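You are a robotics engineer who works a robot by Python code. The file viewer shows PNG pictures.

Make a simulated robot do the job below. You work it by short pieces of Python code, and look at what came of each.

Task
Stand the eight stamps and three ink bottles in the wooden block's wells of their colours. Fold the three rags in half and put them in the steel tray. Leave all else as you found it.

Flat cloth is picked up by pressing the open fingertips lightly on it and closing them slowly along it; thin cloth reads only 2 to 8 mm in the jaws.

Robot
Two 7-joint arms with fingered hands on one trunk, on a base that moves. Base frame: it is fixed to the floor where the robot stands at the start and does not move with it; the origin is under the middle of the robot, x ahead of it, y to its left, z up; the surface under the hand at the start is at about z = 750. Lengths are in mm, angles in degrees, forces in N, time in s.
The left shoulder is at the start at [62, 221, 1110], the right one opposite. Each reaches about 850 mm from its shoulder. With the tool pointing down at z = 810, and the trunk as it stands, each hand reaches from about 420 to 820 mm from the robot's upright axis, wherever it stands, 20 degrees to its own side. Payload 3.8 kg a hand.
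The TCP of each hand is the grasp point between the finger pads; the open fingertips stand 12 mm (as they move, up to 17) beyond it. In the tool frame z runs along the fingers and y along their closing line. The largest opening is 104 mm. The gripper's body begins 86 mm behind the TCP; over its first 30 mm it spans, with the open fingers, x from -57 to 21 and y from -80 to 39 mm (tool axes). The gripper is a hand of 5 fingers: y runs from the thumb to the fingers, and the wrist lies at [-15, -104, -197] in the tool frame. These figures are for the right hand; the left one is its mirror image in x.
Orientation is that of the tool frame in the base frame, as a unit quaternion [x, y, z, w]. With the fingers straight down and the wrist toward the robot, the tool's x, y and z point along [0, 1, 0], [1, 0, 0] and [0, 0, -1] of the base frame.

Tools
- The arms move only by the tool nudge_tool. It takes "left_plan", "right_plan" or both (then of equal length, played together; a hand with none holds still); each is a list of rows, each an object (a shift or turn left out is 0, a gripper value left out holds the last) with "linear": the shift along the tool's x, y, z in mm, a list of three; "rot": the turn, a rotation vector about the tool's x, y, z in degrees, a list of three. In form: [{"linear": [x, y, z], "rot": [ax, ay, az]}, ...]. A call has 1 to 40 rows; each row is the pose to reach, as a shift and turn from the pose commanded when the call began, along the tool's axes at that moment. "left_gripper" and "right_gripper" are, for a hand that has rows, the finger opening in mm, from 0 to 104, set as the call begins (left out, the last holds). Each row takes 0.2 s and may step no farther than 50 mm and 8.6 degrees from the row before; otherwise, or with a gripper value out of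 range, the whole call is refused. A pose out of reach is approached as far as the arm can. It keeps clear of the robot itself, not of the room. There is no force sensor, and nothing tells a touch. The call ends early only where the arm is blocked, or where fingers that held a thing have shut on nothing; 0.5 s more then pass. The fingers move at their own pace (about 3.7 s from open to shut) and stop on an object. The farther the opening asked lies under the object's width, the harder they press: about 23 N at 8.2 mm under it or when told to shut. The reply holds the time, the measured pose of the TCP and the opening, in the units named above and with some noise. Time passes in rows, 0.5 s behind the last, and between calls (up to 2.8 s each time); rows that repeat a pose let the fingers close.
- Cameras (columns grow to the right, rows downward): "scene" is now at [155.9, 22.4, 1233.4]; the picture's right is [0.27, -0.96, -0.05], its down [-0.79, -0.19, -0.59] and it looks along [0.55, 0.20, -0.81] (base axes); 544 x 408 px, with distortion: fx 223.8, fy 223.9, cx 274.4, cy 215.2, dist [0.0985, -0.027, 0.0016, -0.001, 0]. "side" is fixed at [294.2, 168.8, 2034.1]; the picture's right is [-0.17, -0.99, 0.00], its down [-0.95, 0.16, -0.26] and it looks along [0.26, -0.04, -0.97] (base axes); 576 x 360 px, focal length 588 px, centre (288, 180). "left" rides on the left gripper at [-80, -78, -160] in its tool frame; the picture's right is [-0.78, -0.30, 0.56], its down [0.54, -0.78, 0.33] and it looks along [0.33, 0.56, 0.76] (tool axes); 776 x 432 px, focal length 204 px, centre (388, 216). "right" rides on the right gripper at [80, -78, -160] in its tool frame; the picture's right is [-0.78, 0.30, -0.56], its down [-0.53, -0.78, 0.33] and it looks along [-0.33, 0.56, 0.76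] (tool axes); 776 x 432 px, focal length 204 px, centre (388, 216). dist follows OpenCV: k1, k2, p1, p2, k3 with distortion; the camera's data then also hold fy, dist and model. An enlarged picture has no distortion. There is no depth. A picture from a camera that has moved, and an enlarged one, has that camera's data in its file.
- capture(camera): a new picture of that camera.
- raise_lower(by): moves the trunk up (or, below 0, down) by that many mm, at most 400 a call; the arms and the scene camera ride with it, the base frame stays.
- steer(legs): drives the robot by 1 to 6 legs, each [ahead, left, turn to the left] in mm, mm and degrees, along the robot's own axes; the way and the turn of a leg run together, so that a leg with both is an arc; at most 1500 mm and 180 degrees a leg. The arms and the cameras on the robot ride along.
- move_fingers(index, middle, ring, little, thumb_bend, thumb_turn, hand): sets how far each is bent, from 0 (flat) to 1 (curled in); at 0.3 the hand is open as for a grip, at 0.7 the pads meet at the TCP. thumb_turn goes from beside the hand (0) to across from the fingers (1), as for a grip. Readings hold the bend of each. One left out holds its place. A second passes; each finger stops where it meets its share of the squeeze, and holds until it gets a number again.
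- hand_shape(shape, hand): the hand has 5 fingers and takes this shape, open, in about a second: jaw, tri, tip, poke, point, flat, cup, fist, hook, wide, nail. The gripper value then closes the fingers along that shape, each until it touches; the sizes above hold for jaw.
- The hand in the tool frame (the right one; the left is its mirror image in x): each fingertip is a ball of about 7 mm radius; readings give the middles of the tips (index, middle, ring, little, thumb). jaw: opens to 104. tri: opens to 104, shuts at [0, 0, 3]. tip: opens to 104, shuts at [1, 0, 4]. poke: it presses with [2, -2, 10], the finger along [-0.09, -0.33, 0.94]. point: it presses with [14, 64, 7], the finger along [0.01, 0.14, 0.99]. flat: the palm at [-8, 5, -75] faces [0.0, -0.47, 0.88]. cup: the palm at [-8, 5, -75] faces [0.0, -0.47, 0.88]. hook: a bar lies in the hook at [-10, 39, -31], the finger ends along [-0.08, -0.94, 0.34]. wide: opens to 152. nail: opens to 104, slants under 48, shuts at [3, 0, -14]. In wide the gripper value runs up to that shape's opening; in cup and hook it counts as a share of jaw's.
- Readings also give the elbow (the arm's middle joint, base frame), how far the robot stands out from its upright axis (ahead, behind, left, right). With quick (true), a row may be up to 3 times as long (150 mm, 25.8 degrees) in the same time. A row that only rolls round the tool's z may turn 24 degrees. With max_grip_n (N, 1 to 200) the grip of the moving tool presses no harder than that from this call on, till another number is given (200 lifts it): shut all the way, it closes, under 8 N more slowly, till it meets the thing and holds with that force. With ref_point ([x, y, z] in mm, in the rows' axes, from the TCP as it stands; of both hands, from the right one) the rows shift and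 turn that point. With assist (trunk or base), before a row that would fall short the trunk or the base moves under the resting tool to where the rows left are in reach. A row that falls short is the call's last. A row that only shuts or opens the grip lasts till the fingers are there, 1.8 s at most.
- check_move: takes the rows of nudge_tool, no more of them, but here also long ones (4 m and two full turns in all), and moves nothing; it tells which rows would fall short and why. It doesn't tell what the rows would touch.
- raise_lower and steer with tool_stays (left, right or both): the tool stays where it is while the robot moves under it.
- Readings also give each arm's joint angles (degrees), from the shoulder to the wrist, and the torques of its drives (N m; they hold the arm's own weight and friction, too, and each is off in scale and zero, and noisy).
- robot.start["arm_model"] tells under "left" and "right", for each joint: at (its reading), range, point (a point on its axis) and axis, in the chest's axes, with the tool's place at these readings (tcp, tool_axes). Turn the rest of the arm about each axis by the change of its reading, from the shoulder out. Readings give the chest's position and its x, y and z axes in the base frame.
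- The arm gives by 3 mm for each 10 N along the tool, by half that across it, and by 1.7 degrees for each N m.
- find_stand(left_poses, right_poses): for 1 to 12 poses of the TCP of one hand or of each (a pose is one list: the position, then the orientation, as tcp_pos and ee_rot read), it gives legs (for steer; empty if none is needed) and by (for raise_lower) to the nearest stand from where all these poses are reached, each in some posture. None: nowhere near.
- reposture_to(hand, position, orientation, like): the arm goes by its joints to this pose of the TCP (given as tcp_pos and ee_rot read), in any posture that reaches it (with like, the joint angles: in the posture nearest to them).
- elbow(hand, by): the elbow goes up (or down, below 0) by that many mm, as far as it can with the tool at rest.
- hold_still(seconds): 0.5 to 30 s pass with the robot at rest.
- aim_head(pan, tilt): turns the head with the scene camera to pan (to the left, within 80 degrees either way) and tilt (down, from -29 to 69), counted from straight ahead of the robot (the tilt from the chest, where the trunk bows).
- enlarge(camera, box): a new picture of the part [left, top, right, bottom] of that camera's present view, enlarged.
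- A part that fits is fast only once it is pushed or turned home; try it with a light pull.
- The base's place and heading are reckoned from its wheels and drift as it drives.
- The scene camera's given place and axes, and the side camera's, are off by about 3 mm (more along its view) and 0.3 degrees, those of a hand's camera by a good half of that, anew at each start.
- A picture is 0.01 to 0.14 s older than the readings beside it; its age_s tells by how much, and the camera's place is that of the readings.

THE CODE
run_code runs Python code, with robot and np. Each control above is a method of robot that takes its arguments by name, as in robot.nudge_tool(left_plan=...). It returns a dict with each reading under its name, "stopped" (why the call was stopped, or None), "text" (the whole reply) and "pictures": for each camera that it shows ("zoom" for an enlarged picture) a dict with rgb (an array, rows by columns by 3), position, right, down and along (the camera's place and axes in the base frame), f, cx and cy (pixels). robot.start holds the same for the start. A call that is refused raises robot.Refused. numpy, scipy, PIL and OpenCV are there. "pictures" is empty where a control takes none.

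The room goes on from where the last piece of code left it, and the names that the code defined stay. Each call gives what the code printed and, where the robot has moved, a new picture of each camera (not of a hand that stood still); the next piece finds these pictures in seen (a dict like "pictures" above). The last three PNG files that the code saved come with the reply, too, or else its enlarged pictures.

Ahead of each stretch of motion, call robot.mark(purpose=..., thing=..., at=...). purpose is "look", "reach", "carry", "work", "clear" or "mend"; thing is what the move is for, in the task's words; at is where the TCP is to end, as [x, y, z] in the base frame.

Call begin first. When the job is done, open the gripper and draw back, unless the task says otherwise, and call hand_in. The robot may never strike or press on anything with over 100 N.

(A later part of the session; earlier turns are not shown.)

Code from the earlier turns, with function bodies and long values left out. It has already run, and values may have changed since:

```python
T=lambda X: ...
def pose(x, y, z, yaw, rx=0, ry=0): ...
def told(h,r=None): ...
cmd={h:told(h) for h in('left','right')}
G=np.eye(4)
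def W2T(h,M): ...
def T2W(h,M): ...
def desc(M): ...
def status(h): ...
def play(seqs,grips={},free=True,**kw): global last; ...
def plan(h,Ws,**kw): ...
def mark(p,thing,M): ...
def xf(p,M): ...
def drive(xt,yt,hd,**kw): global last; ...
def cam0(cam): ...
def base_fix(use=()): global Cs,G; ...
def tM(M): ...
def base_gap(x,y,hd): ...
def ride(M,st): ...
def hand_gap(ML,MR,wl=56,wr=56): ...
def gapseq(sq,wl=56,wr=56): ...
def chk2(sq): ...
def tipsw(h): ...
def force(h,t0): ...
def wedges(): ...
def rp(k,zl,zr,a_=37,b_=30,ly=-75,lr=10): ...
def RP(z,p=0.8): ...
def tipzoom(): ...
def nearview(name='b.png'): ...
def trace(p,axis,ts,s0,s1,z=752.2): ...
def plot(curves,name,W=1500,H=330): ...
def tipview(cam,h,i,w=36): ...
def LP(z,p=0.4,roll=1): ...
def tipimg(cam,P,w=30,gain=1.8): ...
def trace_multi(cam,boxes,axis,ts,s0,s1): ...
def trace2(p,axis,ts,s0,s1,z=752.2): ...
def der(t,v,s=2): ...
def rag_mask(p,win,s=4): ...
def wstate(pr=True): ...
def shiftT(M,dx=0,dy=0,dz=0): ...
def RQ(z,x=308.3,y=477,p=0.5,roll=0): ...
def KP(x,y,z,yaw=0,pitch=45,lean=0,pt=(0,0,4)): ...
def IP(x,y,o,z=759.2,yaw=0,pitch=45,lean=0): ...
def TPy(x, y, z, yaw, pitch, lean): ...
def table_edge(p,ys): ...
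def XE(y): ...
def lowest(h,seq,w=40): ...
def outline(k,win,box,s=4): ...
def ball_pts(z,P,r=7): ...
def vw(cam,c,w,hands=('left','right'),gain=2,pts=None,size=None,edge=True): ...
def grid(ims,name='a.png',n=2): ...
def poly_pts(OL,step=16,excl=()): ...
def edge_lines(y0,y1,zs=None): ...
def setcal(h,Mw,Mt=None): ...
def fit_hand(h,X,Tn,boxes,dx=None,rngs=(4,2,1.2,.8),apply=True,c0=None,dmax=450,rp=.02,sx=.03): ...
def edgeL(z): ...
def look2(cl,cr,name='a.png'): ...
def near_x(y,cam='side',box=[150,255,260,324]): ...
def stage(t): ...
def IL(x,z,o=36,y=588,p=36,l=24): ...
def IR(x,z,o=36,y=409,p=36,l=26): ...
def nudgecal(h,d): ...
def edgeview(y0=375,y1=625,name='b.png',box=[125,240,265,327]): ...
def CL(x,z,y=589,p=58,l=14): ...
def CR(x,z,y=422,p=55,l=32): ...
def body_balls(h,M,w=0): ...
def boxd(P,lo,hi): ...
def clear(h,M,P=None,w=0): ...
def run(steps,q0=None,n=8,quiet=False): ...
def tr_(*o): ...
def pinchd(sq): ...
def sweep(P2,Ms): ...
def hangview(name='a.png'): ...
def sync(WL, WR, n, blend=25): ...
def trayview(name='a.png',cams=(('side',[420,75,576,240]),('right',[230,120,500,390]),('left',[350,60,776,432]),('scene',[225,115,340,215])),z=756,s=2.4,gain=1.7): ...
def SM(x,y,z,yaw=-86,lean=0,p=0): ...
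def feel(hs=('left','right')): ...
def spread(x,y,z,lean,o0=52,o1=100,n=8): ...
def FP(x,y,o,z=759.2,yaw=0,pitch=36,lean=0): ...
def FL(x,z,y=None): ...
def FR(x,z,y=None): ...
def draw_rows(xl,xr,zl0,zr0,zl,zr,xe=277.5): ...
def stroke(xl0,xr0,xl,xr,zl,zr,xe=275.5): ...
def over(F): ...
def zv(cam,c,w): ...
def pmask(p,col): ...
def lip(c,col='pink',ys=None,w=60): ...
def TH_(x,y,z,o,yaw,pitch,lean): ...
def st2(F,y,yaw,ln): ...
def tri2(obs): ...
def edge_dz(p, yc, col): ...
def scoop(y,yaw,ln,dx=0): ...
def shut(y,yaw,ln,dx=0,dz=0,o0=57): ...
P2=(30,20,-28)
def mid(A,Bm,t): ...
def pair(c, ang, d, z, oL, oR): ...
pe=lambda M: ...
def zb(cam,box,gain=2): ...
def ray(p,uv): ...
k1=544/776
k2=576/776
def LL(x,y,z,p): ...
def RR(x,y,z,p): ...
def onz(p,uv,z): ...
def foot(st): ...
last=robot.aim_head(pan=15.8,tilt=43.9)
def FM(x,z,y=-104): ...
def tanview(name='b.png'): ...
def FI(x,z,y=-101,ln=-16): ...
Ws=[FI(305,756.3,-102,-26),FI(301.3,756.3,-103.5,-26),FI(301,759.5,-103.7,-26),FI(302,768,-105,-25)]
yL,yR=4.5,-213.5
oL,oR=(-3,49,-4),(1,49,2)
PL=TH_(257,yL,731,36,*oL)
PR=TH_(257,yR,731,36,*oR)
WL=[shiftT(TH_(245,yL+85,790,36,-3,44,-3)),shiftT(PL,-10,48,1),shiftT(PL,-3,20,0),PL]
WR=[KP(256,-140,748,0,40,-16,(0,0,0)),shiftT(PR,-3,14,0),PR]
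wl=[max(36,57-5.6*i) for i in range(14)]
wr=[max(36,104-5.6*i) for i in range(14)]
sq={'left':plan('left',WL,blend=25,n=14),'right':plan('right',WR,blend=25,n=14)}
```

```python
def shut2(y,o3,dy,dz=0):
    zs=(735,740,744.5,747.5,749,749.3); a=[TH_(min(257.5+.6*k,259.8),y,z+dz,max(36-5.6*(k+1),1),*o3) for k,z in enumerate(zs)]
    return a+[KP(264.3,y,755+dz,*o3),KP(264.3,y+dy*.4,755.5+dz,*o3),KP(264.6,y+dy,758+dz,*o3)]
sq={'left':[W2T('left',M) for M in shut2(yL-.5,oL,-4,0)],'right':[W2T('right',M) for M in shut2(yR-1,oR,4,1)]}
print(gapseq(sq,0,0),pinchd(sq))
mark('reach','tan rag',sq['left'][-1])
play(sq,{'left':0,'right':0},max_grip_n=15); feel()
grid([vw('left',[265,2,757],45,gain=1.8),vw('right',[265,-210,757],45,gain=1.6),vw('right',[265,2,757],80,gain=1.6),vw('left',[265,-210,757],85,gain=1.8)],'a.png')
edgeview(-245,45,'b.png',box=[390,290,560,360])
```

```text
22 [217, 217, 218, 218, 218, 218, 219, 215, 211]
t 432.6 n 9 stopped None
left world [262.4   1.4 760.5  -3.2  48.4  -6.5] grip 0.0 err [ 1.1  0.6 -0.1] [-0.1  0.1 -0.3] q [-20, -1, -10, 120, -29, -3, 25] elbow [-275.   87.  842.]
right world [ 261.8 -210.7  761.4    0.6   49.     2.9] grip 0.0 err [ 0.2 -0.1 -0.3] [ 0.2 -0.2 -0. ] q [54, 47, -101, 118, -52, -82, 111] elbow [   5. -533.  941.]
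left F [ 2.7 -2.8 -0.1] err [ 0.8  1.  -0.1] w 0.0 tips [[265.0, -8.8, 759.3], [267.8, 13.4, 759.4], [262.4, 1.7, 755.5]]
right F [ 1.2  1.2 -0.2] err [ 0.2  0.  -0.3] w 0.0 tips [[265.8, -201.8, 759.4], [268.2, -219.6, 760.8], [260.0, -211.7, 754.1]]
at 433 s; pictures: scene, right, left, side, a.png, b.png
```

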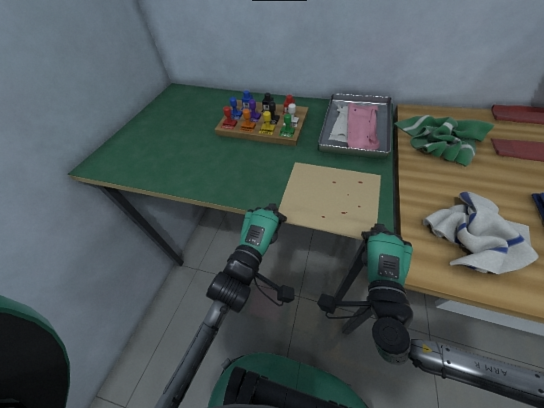

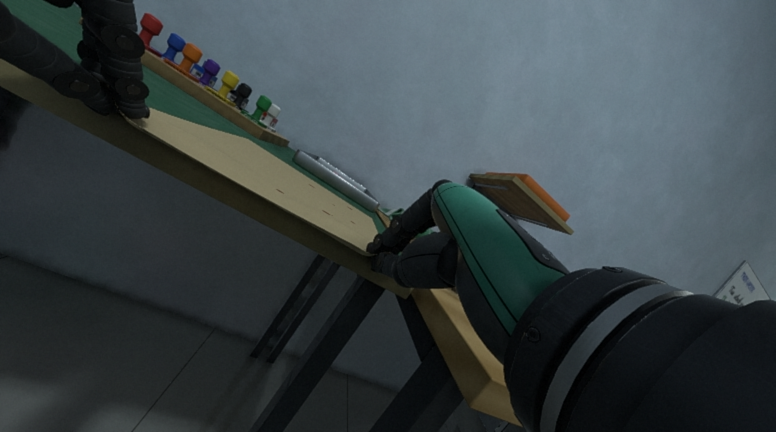

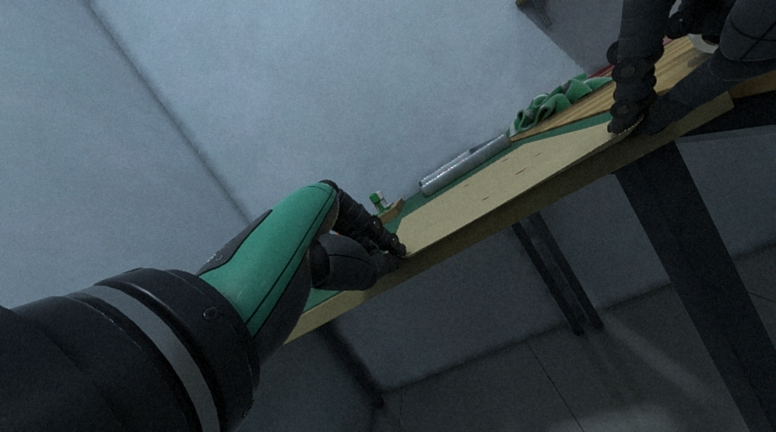

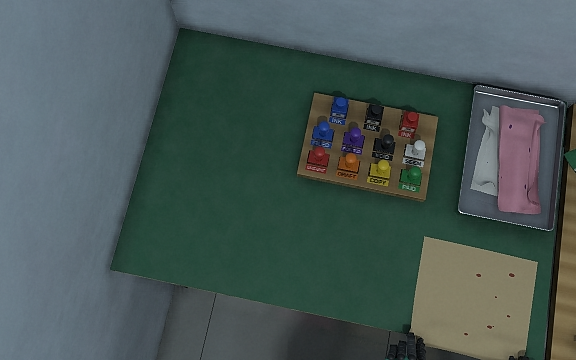

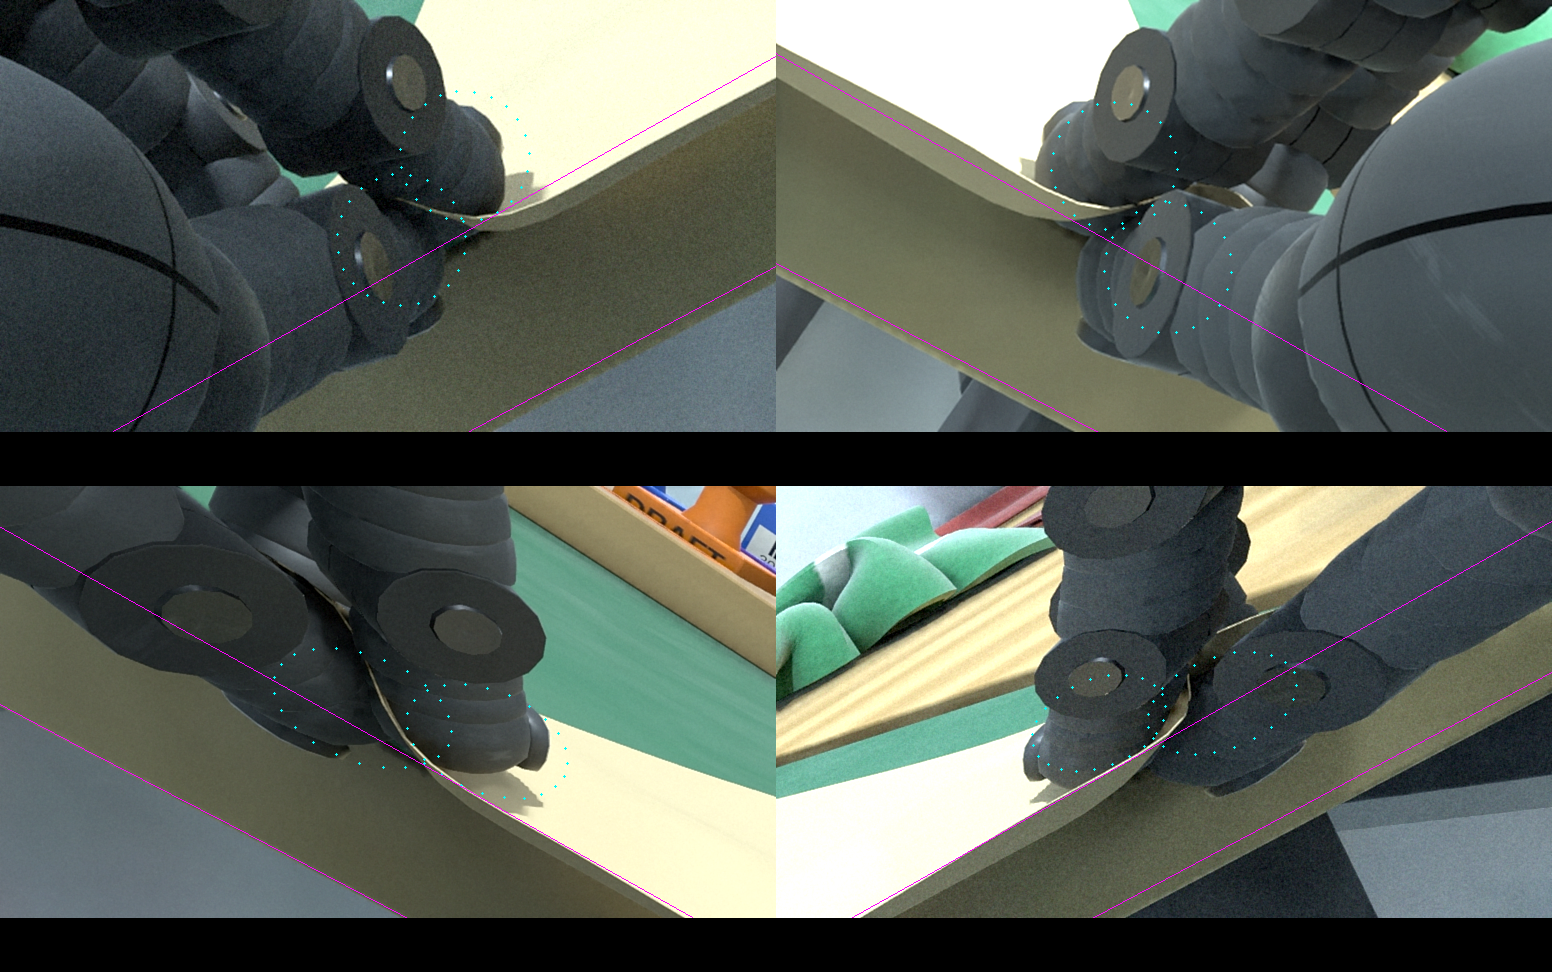

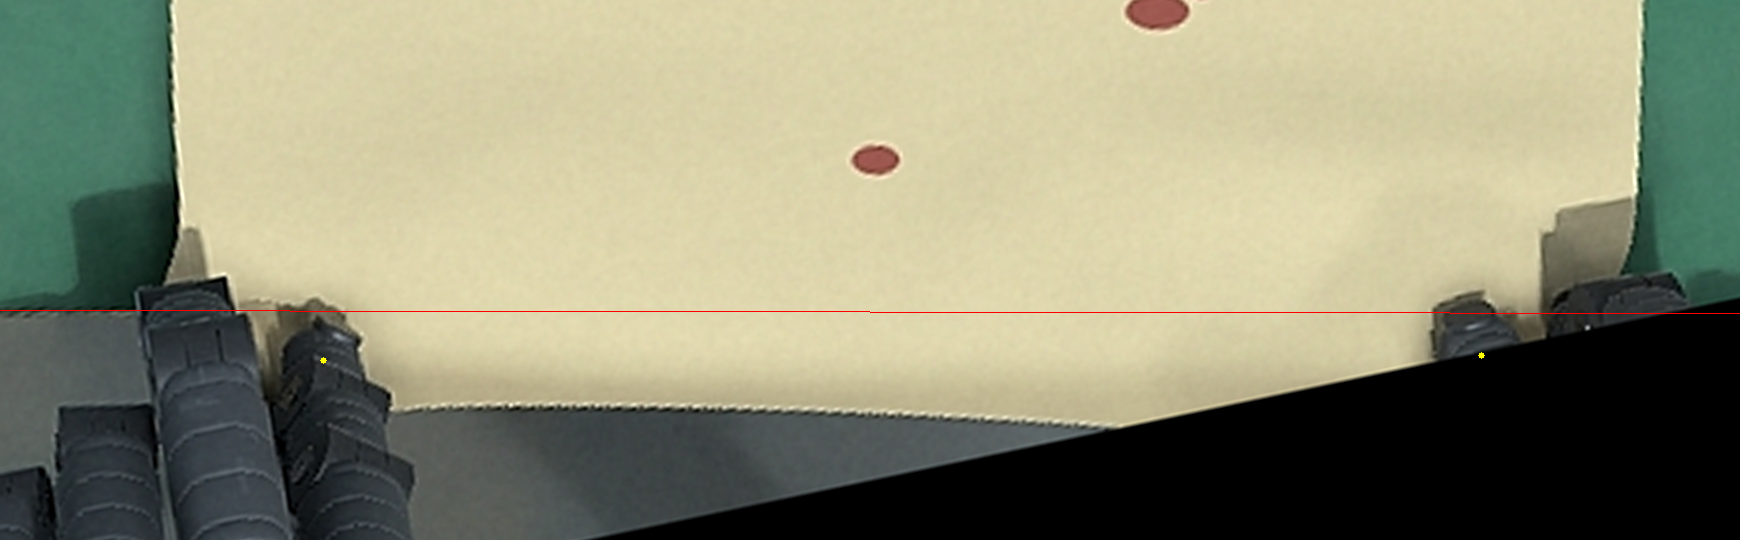

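```python
preL=KP(796,-62,1110,-60,40,15); preR=KP(591,-62,1110,-50,40,28)
EL,ER=ride(preL,P2),ride(preR,P2); ce=(pe(EL)+pe(ER))/2; de=pe(EL)-pe(ER); print(desc(EL),desc(ER),ce,np.degrees(np.arctan2(de[1],de[0])))
W=[pair((265,-104.5),90,208,772,(-3.5,49,-4),(1.5,49,3)),
   pair((280,-104),90,206,815,(-4,49,-4),(1.5,49,4)),
   pair((335,-95),88,205,915,(-6,47,-2),(0,47,7)),
   pair((385,-40),72,205,1020,(-14,44,3),(-7,44,15)),
   pair((425,75),47,205,1090,(-24,42,10),(-15,42,23)),(EL,ER)]
sq=sync([w[0] for w in W],[w[1] for w in W],22,30); print(gapseq(sq,0,0),pinchd(sq)); chk2(sq)
st=(-209,-116,.2,0)
q=run([(str(i),st,*w) for i,w in enumerate(W) if i in (2,3,4,5)])
print([[pe(T2W(h,M)).round().astype(int).tolist() for M in sq[h][8::2]] for h in cmd])
```

```text
[ 496.1  176.4 1113.   -31.9   41.6   -6.2] [ 315.2   78.3 1112.7  -21.9   44.5   13. ] [ 408.4   127.57 1110.  ] 28.14721997026671
24 [210, 208, 206, 206, 206, 205, 205, 204, 203, 203, 203, 204, 203, 201, 200, 201, 202, 203, 202, 203, 204, 205]
check: every row is in reach
2 (-209, -116, 0.2, 0) gap 25
    l q [5, 13, -15, 133, -12, -42, 23] err 0 mg 11 elb [-144, 166, 823] wr [124, 52, 975] body [66, 282] d 305 ('stamps', 240)
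    r q [70, 53, -87, 132, -23, -74, 97] err 0 mg 12 elb [30, -553, 1011] wr [115, -237, 974] body [238, -438] d 308 ('rimN', 247)
3 (-209, -116, 0.2, 0) gap 34
    l q [34, 25, -11, 122, 17, -57, 14] err 0 mg 12 elb [-13, 226, 877] wr [209, 114, 1093] body [197, 341] d 354 ('stamps', 237)
    r q [81, 40, -76, 129, -2, -83, 90] err 0 mg 12 elb [90, -500, 1034] wr [139, -178, 1084] body [297, -385] d 324 ('rimN', 302)
4 (-209, -116, 0.2, 0) gap 54
    l q [55, 35, -10, 97, 45, -54, -7] err 0 mg 24 elb [46, 270, 958] wr [293, 218, 1169] body [256, 385] d 455 ('stamps', 258)
    r q [89, 9, -73, 108, 0, -95, 90] err 0 mg 17 elb [146, -353, 1058] wr [140, -38, 1153] body [355, -239] d 414 ('stamps', 333)
5 (-209, -116, 0.2, 0) gap 47
    l q [61, 38, -10, 91, 56, -56, -19] err 0 mg 47 elb [53, 282, 982] wr [303, 253, 1195] body [263, 397] d 478 ('stamps', 276)
    r q [92, -9, -74, 95, -3, -104, 95] err 0 mg 11 elb [139, -262, 1075] wr [102, 50, 1174] body [348, -147] d 462 ('stamps', 368)
[[[365, 25, 951], [397, 45, 993], [427, 70, 1029], [455, 103, 1054], [483, 136, 1080], [496, 160, 1097], [498, 174, 1108]], [[339, -177, 951], [348, -153, 993], [353, -120, 1029], [354, -70, 1054], [355, -20, 1080], [341, 30, 1097], [321, 73, 1108]]]
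at 433 s; pictures: scene, side
```

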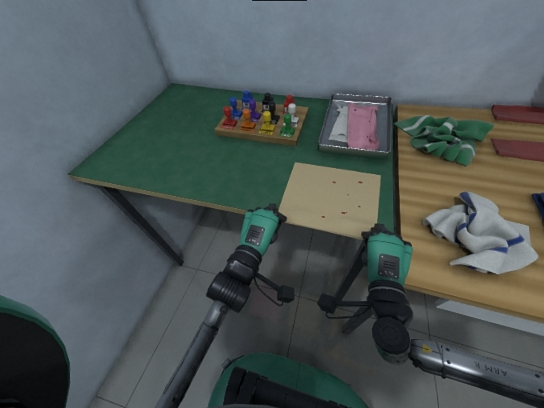

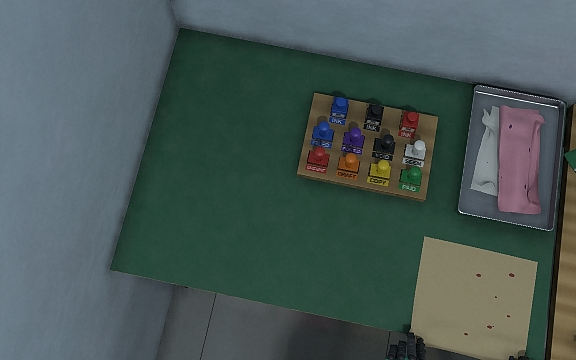

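```python
mark('carry','tan rag',sq['left'][-1])
play(sq); feel(); hangview('a.png')
```

```text
t 438.2 n 22 stopped None
left world [ 497.2  177.9 1111.8  -31.7   41.6   -6.2] grip 0.0 err [ 1.5  1.1 -1.1] [-0.1  0.   0.1] q [63, 40, -13, 88, 59, -53, -20] elbow [ 45. 286. 988.]
right world [ 315.9   77.6 1112.8  -21.8   44.7   12.9] grip 0.0 err [ 0.4 -1.   0.1] [-0.2 -0.1  0.1] q [99, -8, -79, 94, 6, -103, 101] elbow [ 140. -271. 1104.]
left F [  2.4 -15.5 -12.8] err [ 1.   1.5 -1.1] w 0.0 tips [[496.0, 169.8, 1107.9], [505.5, 188.1, 1113.2], [497.1, 179.6, 1107.1]]
right F [-7.  -9.6 -7.2] err [ 0.7 -0.8  0.1] w 0.0 tips [[323.7, 82.9, 1115.2], [317.9, 70.8, 1107.7], [314.6, 83.8, 1107.5]]
at 439 s; pictures: scene, right, left, side, a.png
```

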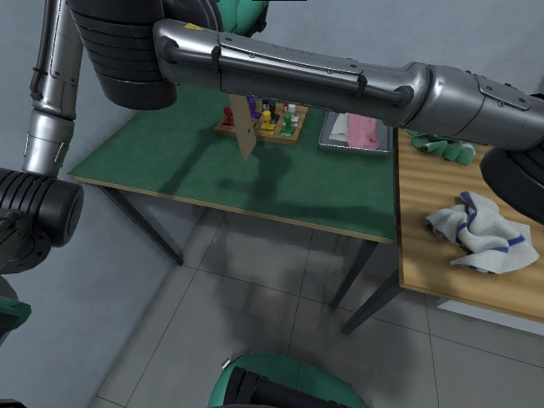

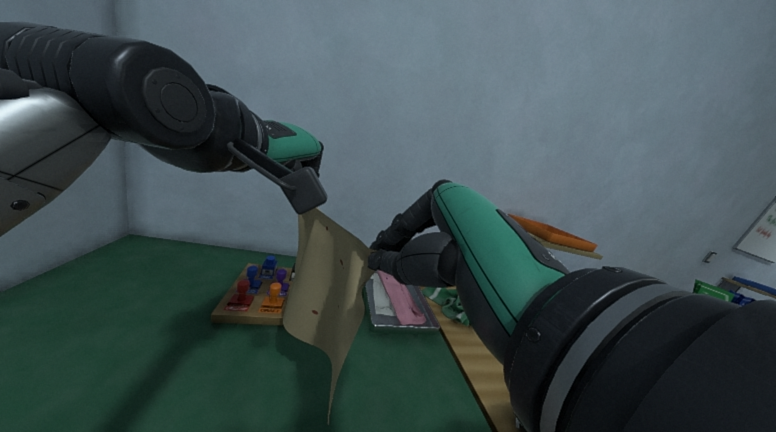

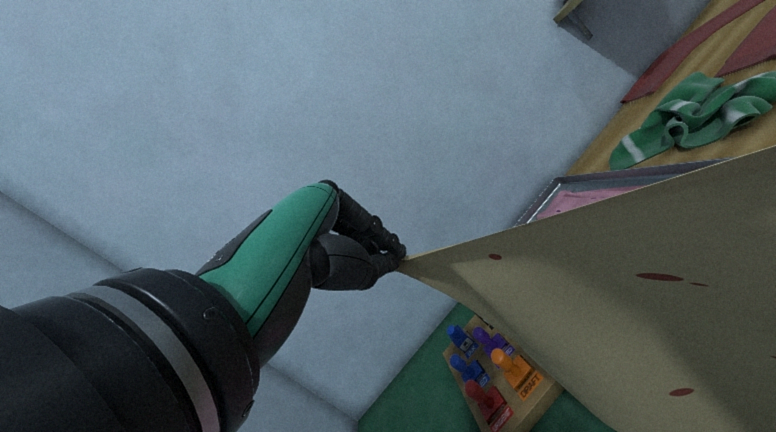

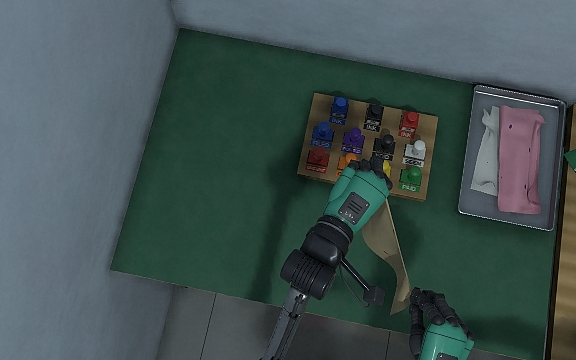

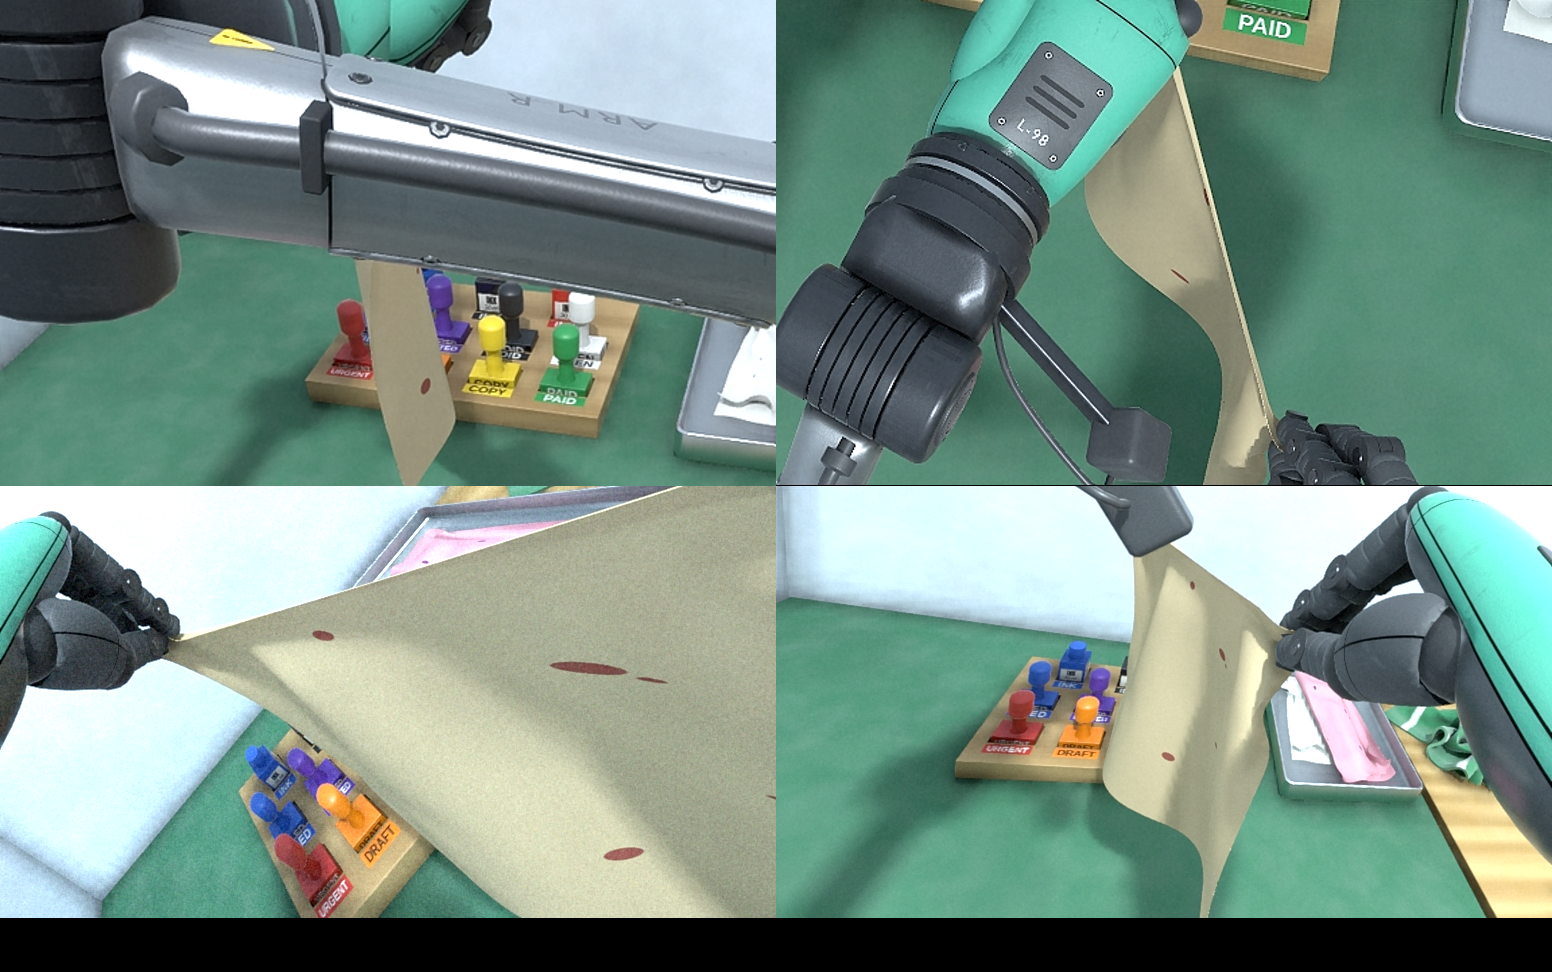

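```python
pR=xf(robot.capture(camera='right')['pictures']['right'],cam0('right')); pL=xf(robot.capture(camera='left')['pictures']['left'],cam0('left'))
print('A',tri2([(pR,(327,227.5)),(pL,(495,257))])); print('B',tri2([(pR,(341.5,262)),(pL,(660,277))])); print('E',tri2([(pR,(315,312.5)),(pL,(681.5,392))]))
z1,a1=zb('right',[230,200,420,306],2); z2,a2=zb('right',[230,320,430,432],2); z3,a3=zb('side',[345,185,465,260],1.6); z4,a4=zb('side',[345,250,465,325],1.6); z5,a5=zb('left',[375,220,535,309],2.2); z6,a6=zb('right',[335,220,415,265],2.2)
grid([a1,a2,a3,a4,a5,a6],'a.png')
```

```text
A (array([ 424.3,  130.3, 1082. ]), [[0.1, -0.0], [0.0, 0.3]])
B (array([ 373. ,  105.8, 1062.8]), [[0.5, -0.2], [0.1, 1.7]])
E (array([400.2, 121.1, 956.2]), [[-0.1, 0.0], [0.2, -0.3]])
at 439 s; pictures: a.png
```

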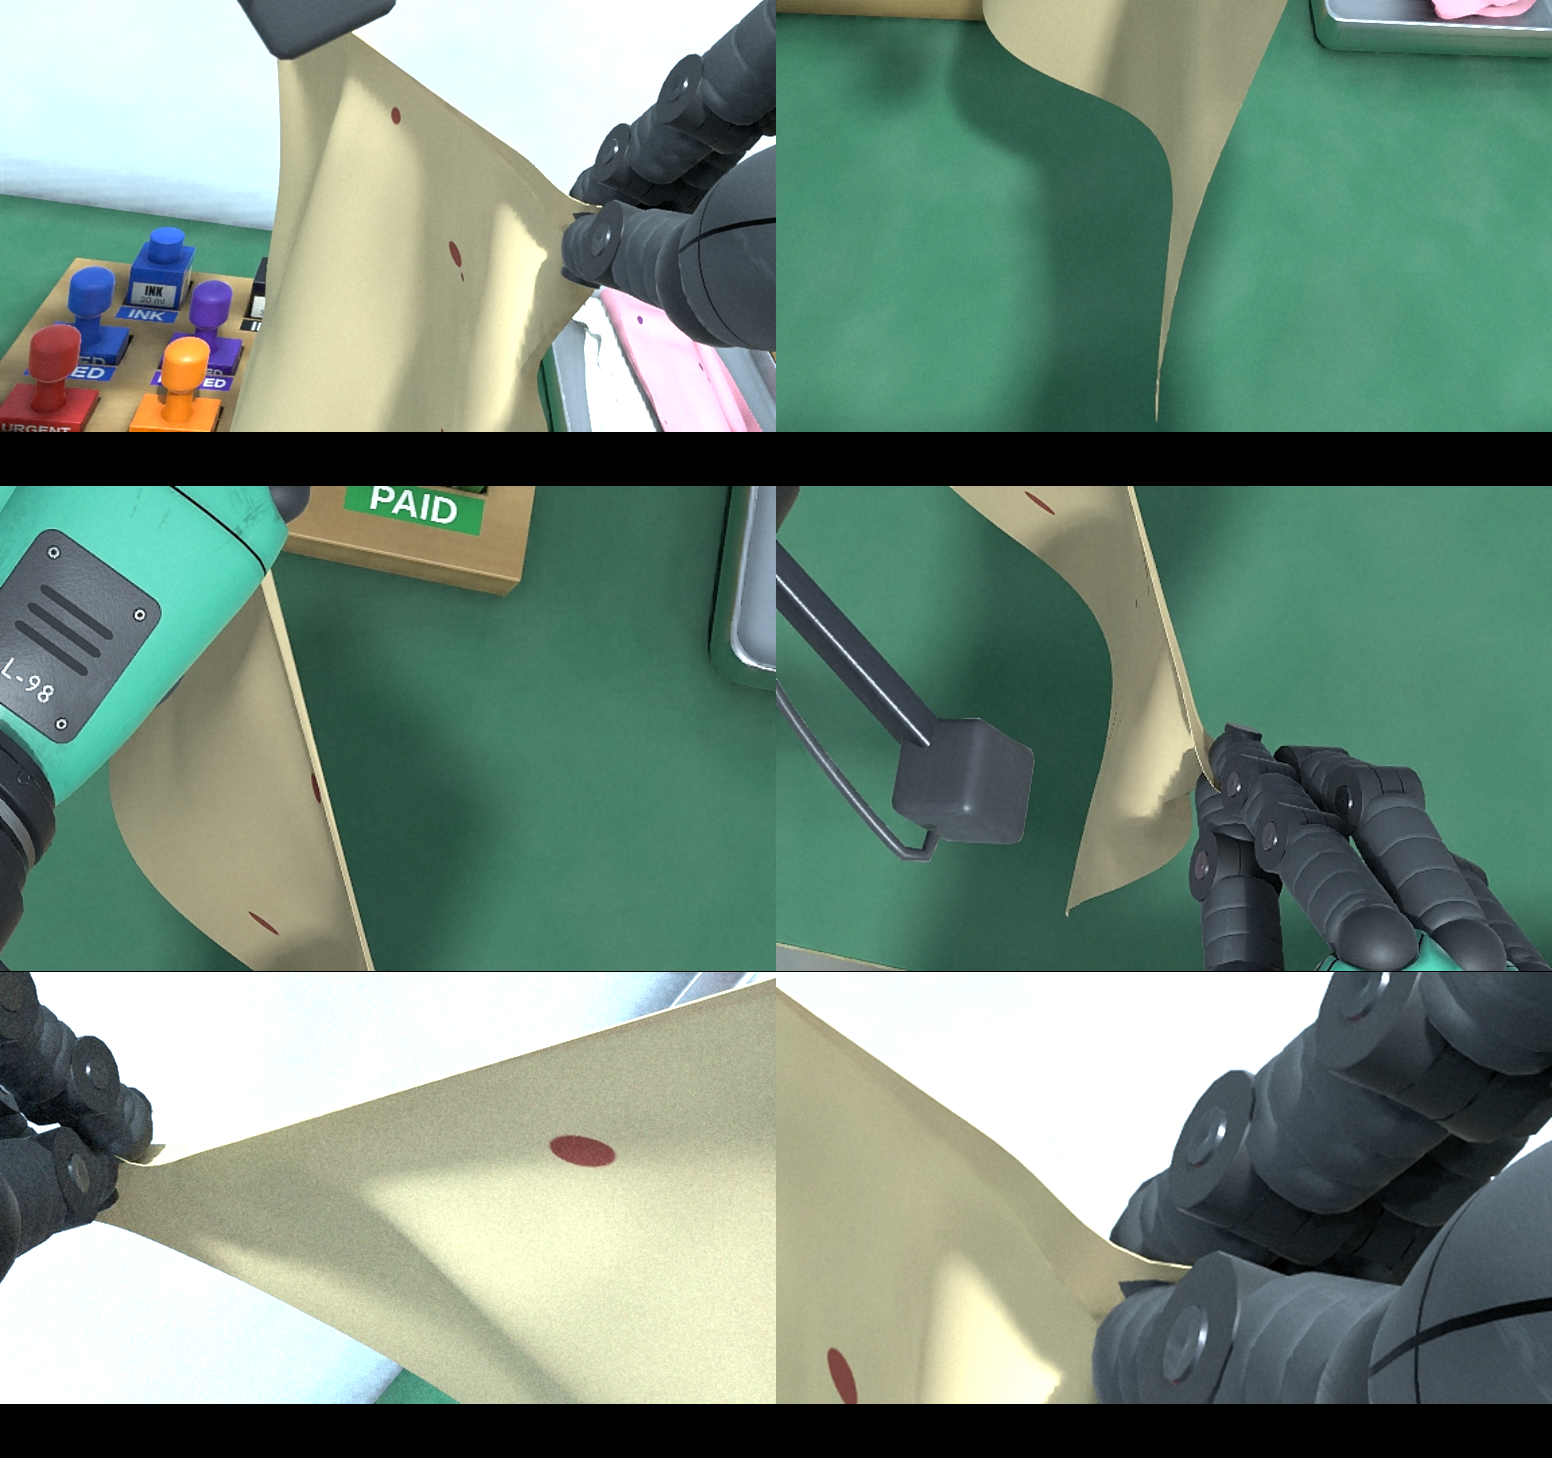

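```python
sweep(P2,[T2W(h,told(h)) for h in cmd])
from scipy.linalg import logm,expm
S0=pose(-209,-116,0,.2); S1_=pose(P2[0],P2[1],0,P2[2]); Lg=logm(np.linalg.inv(S0)@S1_).real
print([base_gap(*(lambda S:(S[0,3],S[1,3],np.degrees(np.arctan2(S[1,0],S[0,0]))))(S0@expm(Lg*t))) for t in np.linspace(0,1,7)])
print(T((np.linalg.inv(G)@[*last['robot x, y, heading'][:2],0,1])[:3]))
```

```text
[[497, 178], [554, 149], [609, 115], [661, 78], [710, 36], [754, -10], [795, -60]]
[[316, 78], [366, 64], [414, 46], [461, 24], [506, -1], [548, -30], [588, -62]]
[(120, 321), (101, 277), (82, 231), (68, 184), (57, 136), (47, 88), (39, 41)]
[-215.31 -113.12    0.  ]
at 439 s; pictures: none, as the robot has not moved
```

```python
mark('carry','tan rag',W2T('left',preL))
drive(28,20,-28)
ps=base_fix()
for h in cmd: print(status(h), tipsw(h)[4])
zs={}
zs['sc'],a1=zb('scene',[215,110,315,175],1.6); zs['sd1'],a2=zb('side',[460,160,560,222],1.6); zs['sd2'],a3=zb('side',[460,70,580,145],1.6); zs['r1'],a4=zb('right',[230,320,430,432],2); zs['r2'],a5=zb('right',[230,200,420,306],2); zs['l'],a6=zb('left',[440,280,700,425],2.2)
grid([a1,a2,a3,a4,a5,a6],'a.png'); print({k:z['rgb'].shape for k,z in zs.items()})
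```

```text
t 441.8 None stand [27.03 20.68] -27.952780029733283
base fix [-0.1 -2.3  4. ] [-0.07 -0.1  -0.09] 0.15 [161]
left world [ 793.7  -59.5 1112.9  -60.    32.4  -24.1] grip 0.0 err [0. 0. 0.] [0. 0. 0.] q [63, 40, -13, 88, 59, -53, -20] elbow [447. 255. 988.] [795.9, -56.2, 1108.6]
right world [ 586.   -59.6 1113.7  -49.9   46.7   -7.6] grip 0.0 err [0. 0. 0.] [0. 0. 0.] q [99, -8, -79, 94, 6, -103, 101] elbow [ 270. -280. 1104.] [587.8, -53.4, 1108.4]
Traceback (most recent call last):
  File "code225", line 6, in <module>
    zs['sc'],a1=zb('scene',[215,110,315,175],1.6); zs['sd1'],a2=zb('side',[460,160,560,222],1.6); zs['sd2'],a3=zb('side',[460,70,580,145],1.6); zs['r1'],a4=zb('right',[230,320,430,432],2); zs['r2'],a5=zb('right',[230,200,420,306],2); zs['l'],a6=zb('left',[440,280,700,425],2.2)
                                                                                                               ~~^^^^^^^^^^^^^^^^^^^^^^^^^^^^^
  File "code190", line 4, in zb
    z=xf(zoom(cam,box),cam0(cam)); a=np.clip(z['rgb'].astype(float)*gain,0,255).astype(np.uint8); a=cv2.resize(a,(776,int(a.shape[0]*776/a.shape[1]))); o=np.zeros((486,776,3),np.uint8); o[:min(486,a.shape[0])]=a[:486]; return z,o
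         ~~~~^^^^^^^^^
  File "code2", line 32, in zoom
    return robot.enlarge(camera=cam,box=[int(b) for b in box])['pictures']['zoom']
           ~~~~~~~~~~~~~^^^^^^^^^^^^^^^^^^^^^^^^^^^^^^^^^^^^^^
Refused: 580 is not a number from 0 to 576
at 443 s; pictures: scene, right, left, side, 1708_zoom.png, 1709_zoom.png, 1711_zoom.png
```

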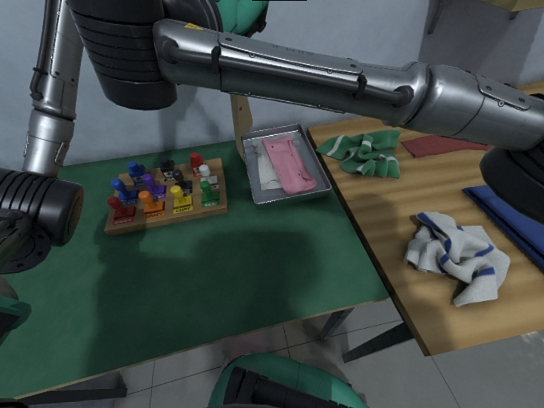

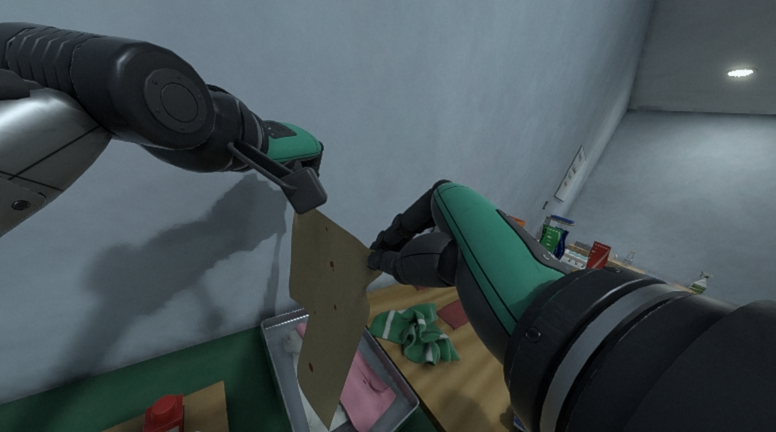

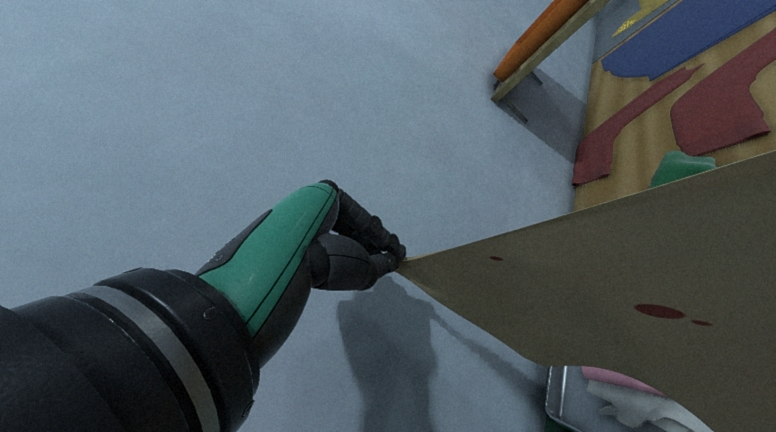

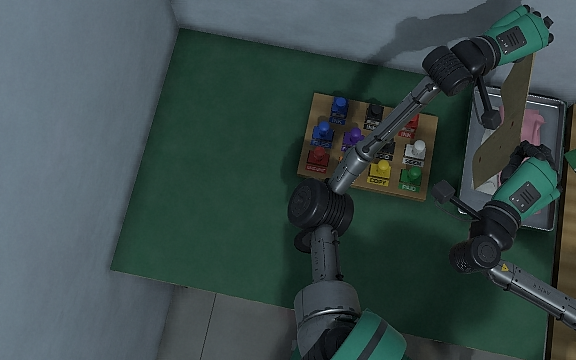

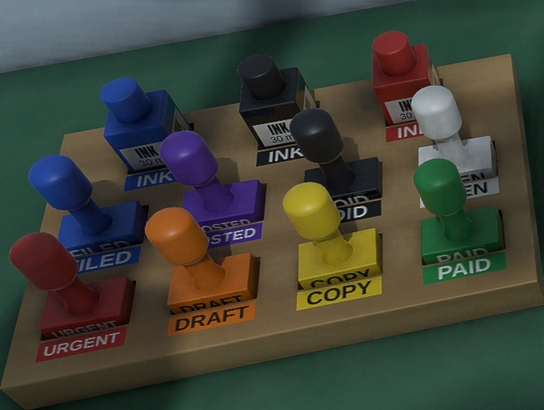

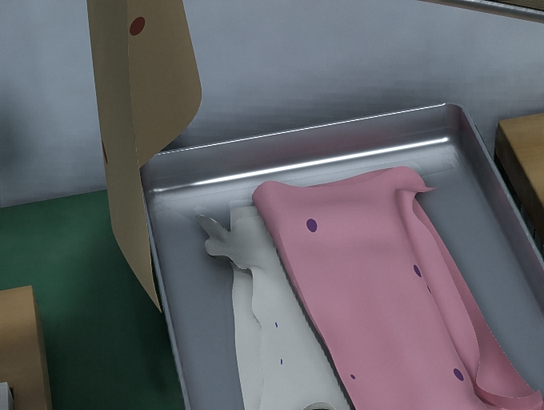

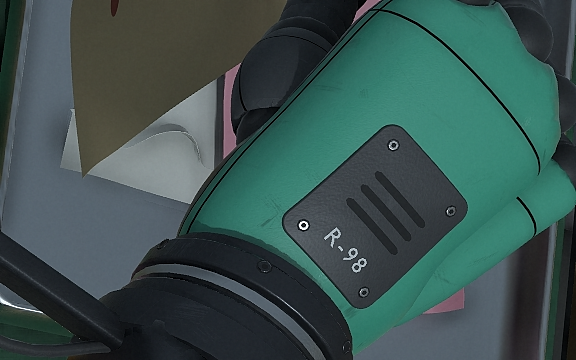

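```python
zs['sd2'],a3=zb('side',[456,70,576,145],1.6); zs['r1'],a4=zb('right',[230,320,430,432],2); zs['r2'],a5=zb('right',[230,240,400,335],2); zs['l'],a6=zb('left',[480,290,735,432],2.2)
grid([a1,a2,a3,a4,a5,a6],'a.png'); print({k:z['rgb'].shape for k,z in zs.items()})
```

```text
{'sc': (410, 544, 3), 'sd1': (360, 576, 3), 'sd2': (360, 576, 3), 'r1': (432, 776, 3), 'r2': (432, 776, 3), 'l': (432, 776, 3)}
at 443 s; pictures: a.png
```

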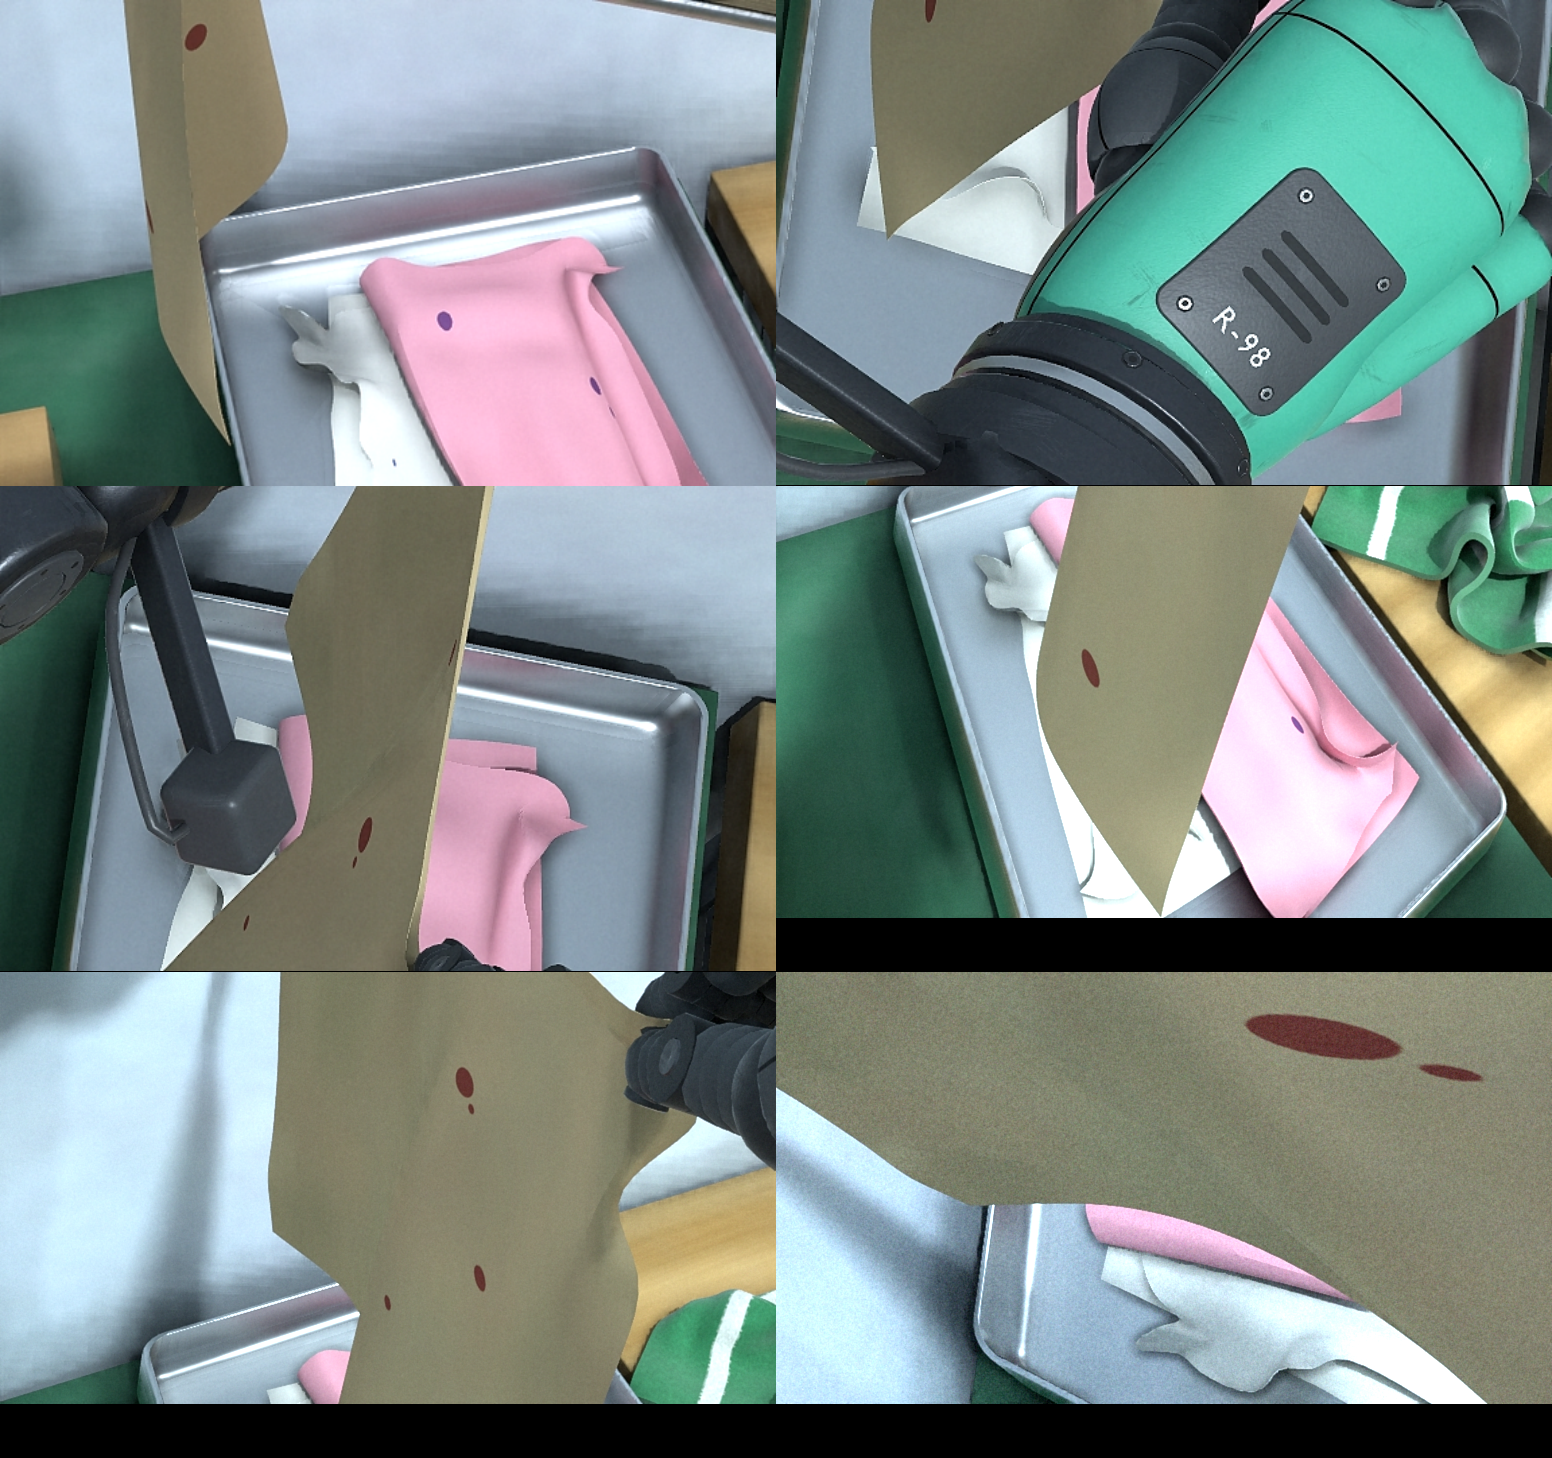

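```python
print('near',tri2([(zs['sc'],(230*k1,447*k1)),(zs['sd1'],((889-776)*k2,239*k2)),(zs['r1'],(1161-776,917-486))]))
print('near',tri2([(zs['sc'],(230*k1,447*k1)),(zs['sd1'],((889-776)*k2,239*k2))]))
print('far',tri2([(zs['sd2'],(286*k2,(626-486)*k2)),(zs['r2'],(273,1231-972)),(zs['l'],(972-776,1204-972))]))
print('F',tri2([(zs['sc'],(150*k1,216*k1)),(zs['sd1'],((930-776)*k2,5*k2)),(zs['r1'],(1090-776,668-486))]))
pS=xf(robot.capture(camera='side')['pictures']['side'],cam0('side'))
print('edge',[onz(zs['sd2'],(u*k2,(v-486)*k2),900)[:2].tolist() for u,v in ((286,626),(305,700),(312,770),(300,835),(240,900),(170,965))],[onz(zs['sd1'],((u-776)*k2,v*k2),895)[:2].tolist() for u,v in ((872,30),(876,130),(889,239))])
```

```text
near (array([566.3, -39.1, 902.2]), [[2.7, -2.7], [-0.0, 0.1], [-3.9, 6.7]])
near (array([566.3, -38.6, 901.5]), [[1.5, -1.1], [-2.3, 0.3]])
far (array([797.6, -70.2, 887.8]), [[3.0, -3.0], [1.6, -1.5], [5.9, 7.8]])
F (array([615.4, -30. , 945.5]), [[1.9, -2.9], [0.0, -1.5], [-2.3, 6.6]])
edge [[789.7, -65.6], [765.4, -74.4], [741.9, -79.3], [719.1, -78.1], [693.4, -62.0], [667.3, -42.9]] [[623.7, -29.7], [596.9, -34.1], [568.6, -41.1]]
at 443 s; pictures: none, as the robot has not moved
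```

```python
xl,xr=807,597
Ln,Lf=208,222
# y, z of the right pinch, pitch, extra height of the left pinch
path=[(-18,1040,38,12),(-17,985,36,13),(-40,974,35,13),(-114,955,32,13),(-216,857,25,10),(-165,856,21,8),(-128,836,18,6),(-104,806,15,4)]
WL=[LL(xl,y+4,z+e,p) for y,z,p,e in path]; WR=[RR(xr,y-4,z,p) for y,z,p,e in path]
sq=sync(WL,WR,38,16); print(gapseq(sq,0,0),pinchd(sq))
for h in cmd: print(h,min((clear(h,T2W(h,M))[::-1] for M in sq[h])))
print([pe(T2W('right',M))[1:].round().astype(int).tolist() for M in sq['right']])
chk2(sq)
q=run([(str(p),(27,18,-28,0),a,b) for p,a,b in zip(path,WL,WR)][::2])
```

```text
47 [207, 207, 208, 209, 209, 210, 210, 211, 211, 211, 211, 211, 211, 211, 211, 211, 211, 211, 211, 211, 210, 210, 210, 210, 210, 210, 210, 210, 210, 210, 210, 210, 210, 210, 210, 210, 210, 210]
left (18, 'wallF')
right (21, 'rimN')
[[-58, 1108], [-53, 1098], [-47, 1086], [-40, 1073], [-33, 1061], [-27, 1048], [-23, 1035], [-22, 1021], [-21, 1006], [-22, 993], [-28, 982], [-41, 976], [-54, 971], [-68, 968], [-82, 964], [-96, 961], [-109, 957], [-122, 951], [-132, 942], [-142, 932], [-152, 922], [-162, 912], [-173, 903], [-183, 893], [-193, 883], [-203, 873], [-212, 864], [-213, 858], [-201, 857], [-186, 856], [-172, 855], [-159, 851], [-147, 844], [-135, 837], [-125, 827], [-117, 817], [-110, 809], [-108, 806]]
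check: every row is in reach
(-18, 1040, 38, 12) (27, 18, -28, 0) gap 51
    l q [53, 45, -9, 89, 66, -50, -27] err 0 mg 55 elb [428, 284, 973] wr [672, 144, 1144] body [229, 423] d 486 ('wallF', 26)
    r q [93, -14, -85, 88, 3, -101, 108] err 0 mg 9 elb [270, -251, 1078] wr [394, 52, 1110] body [341, -124] d 488 ('stamps', 203)
(-40, 974, 35, 13) (27, 18, -28, 0) gap 60
    l q [49, 42, -12, 87, 62, -46, -27] err 0 mg 55 elb [419, 275, 953] wr [675, 118, 1089] body [226, 411] d 491 ('wallF', 25)
    r q [88, -9, -90, 90, 1, -98, 113] err 0 mg 10 elb [261, -273, 1047] wr [396, 27, 1054] body [343, -147] d 481 ('stamps', 151)
(-216, 857, 25, 10) (27, 18, -28, 0) gap 61
    l q [63, 17, -29, 59, 39, -39, -22] err 0 mg 40 elb [434, 132, 957] wr [685, -76, 1002] body [306, 292] d 570 ('wallF', 22)
    r q [80, 20, -92, 98, 2, -76, 118] err 0 mg 18 elb [182, -398, 1011] wr [407, -161, 968] body [332, -294] d 452 ('rimR', 65)
(-128, 836, 18, 6) (27, 18, -28, 0) gap 61
    l q [57, 27, -27, 67, 46, -47, -25] err 0 mg 41 elb [433, 189, 946] wr [694, -4, 998] body [278, 342] d 550 ('wallF', 19)
    r q [78, 8, -91, 92, 6, -81, 119] err 0 mg 31 elb [215, -344, 995] wr [417, -85, 966] body [336, -231] d 475 ('rimN', 49)
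at 443 s; pictures: scene, side
```

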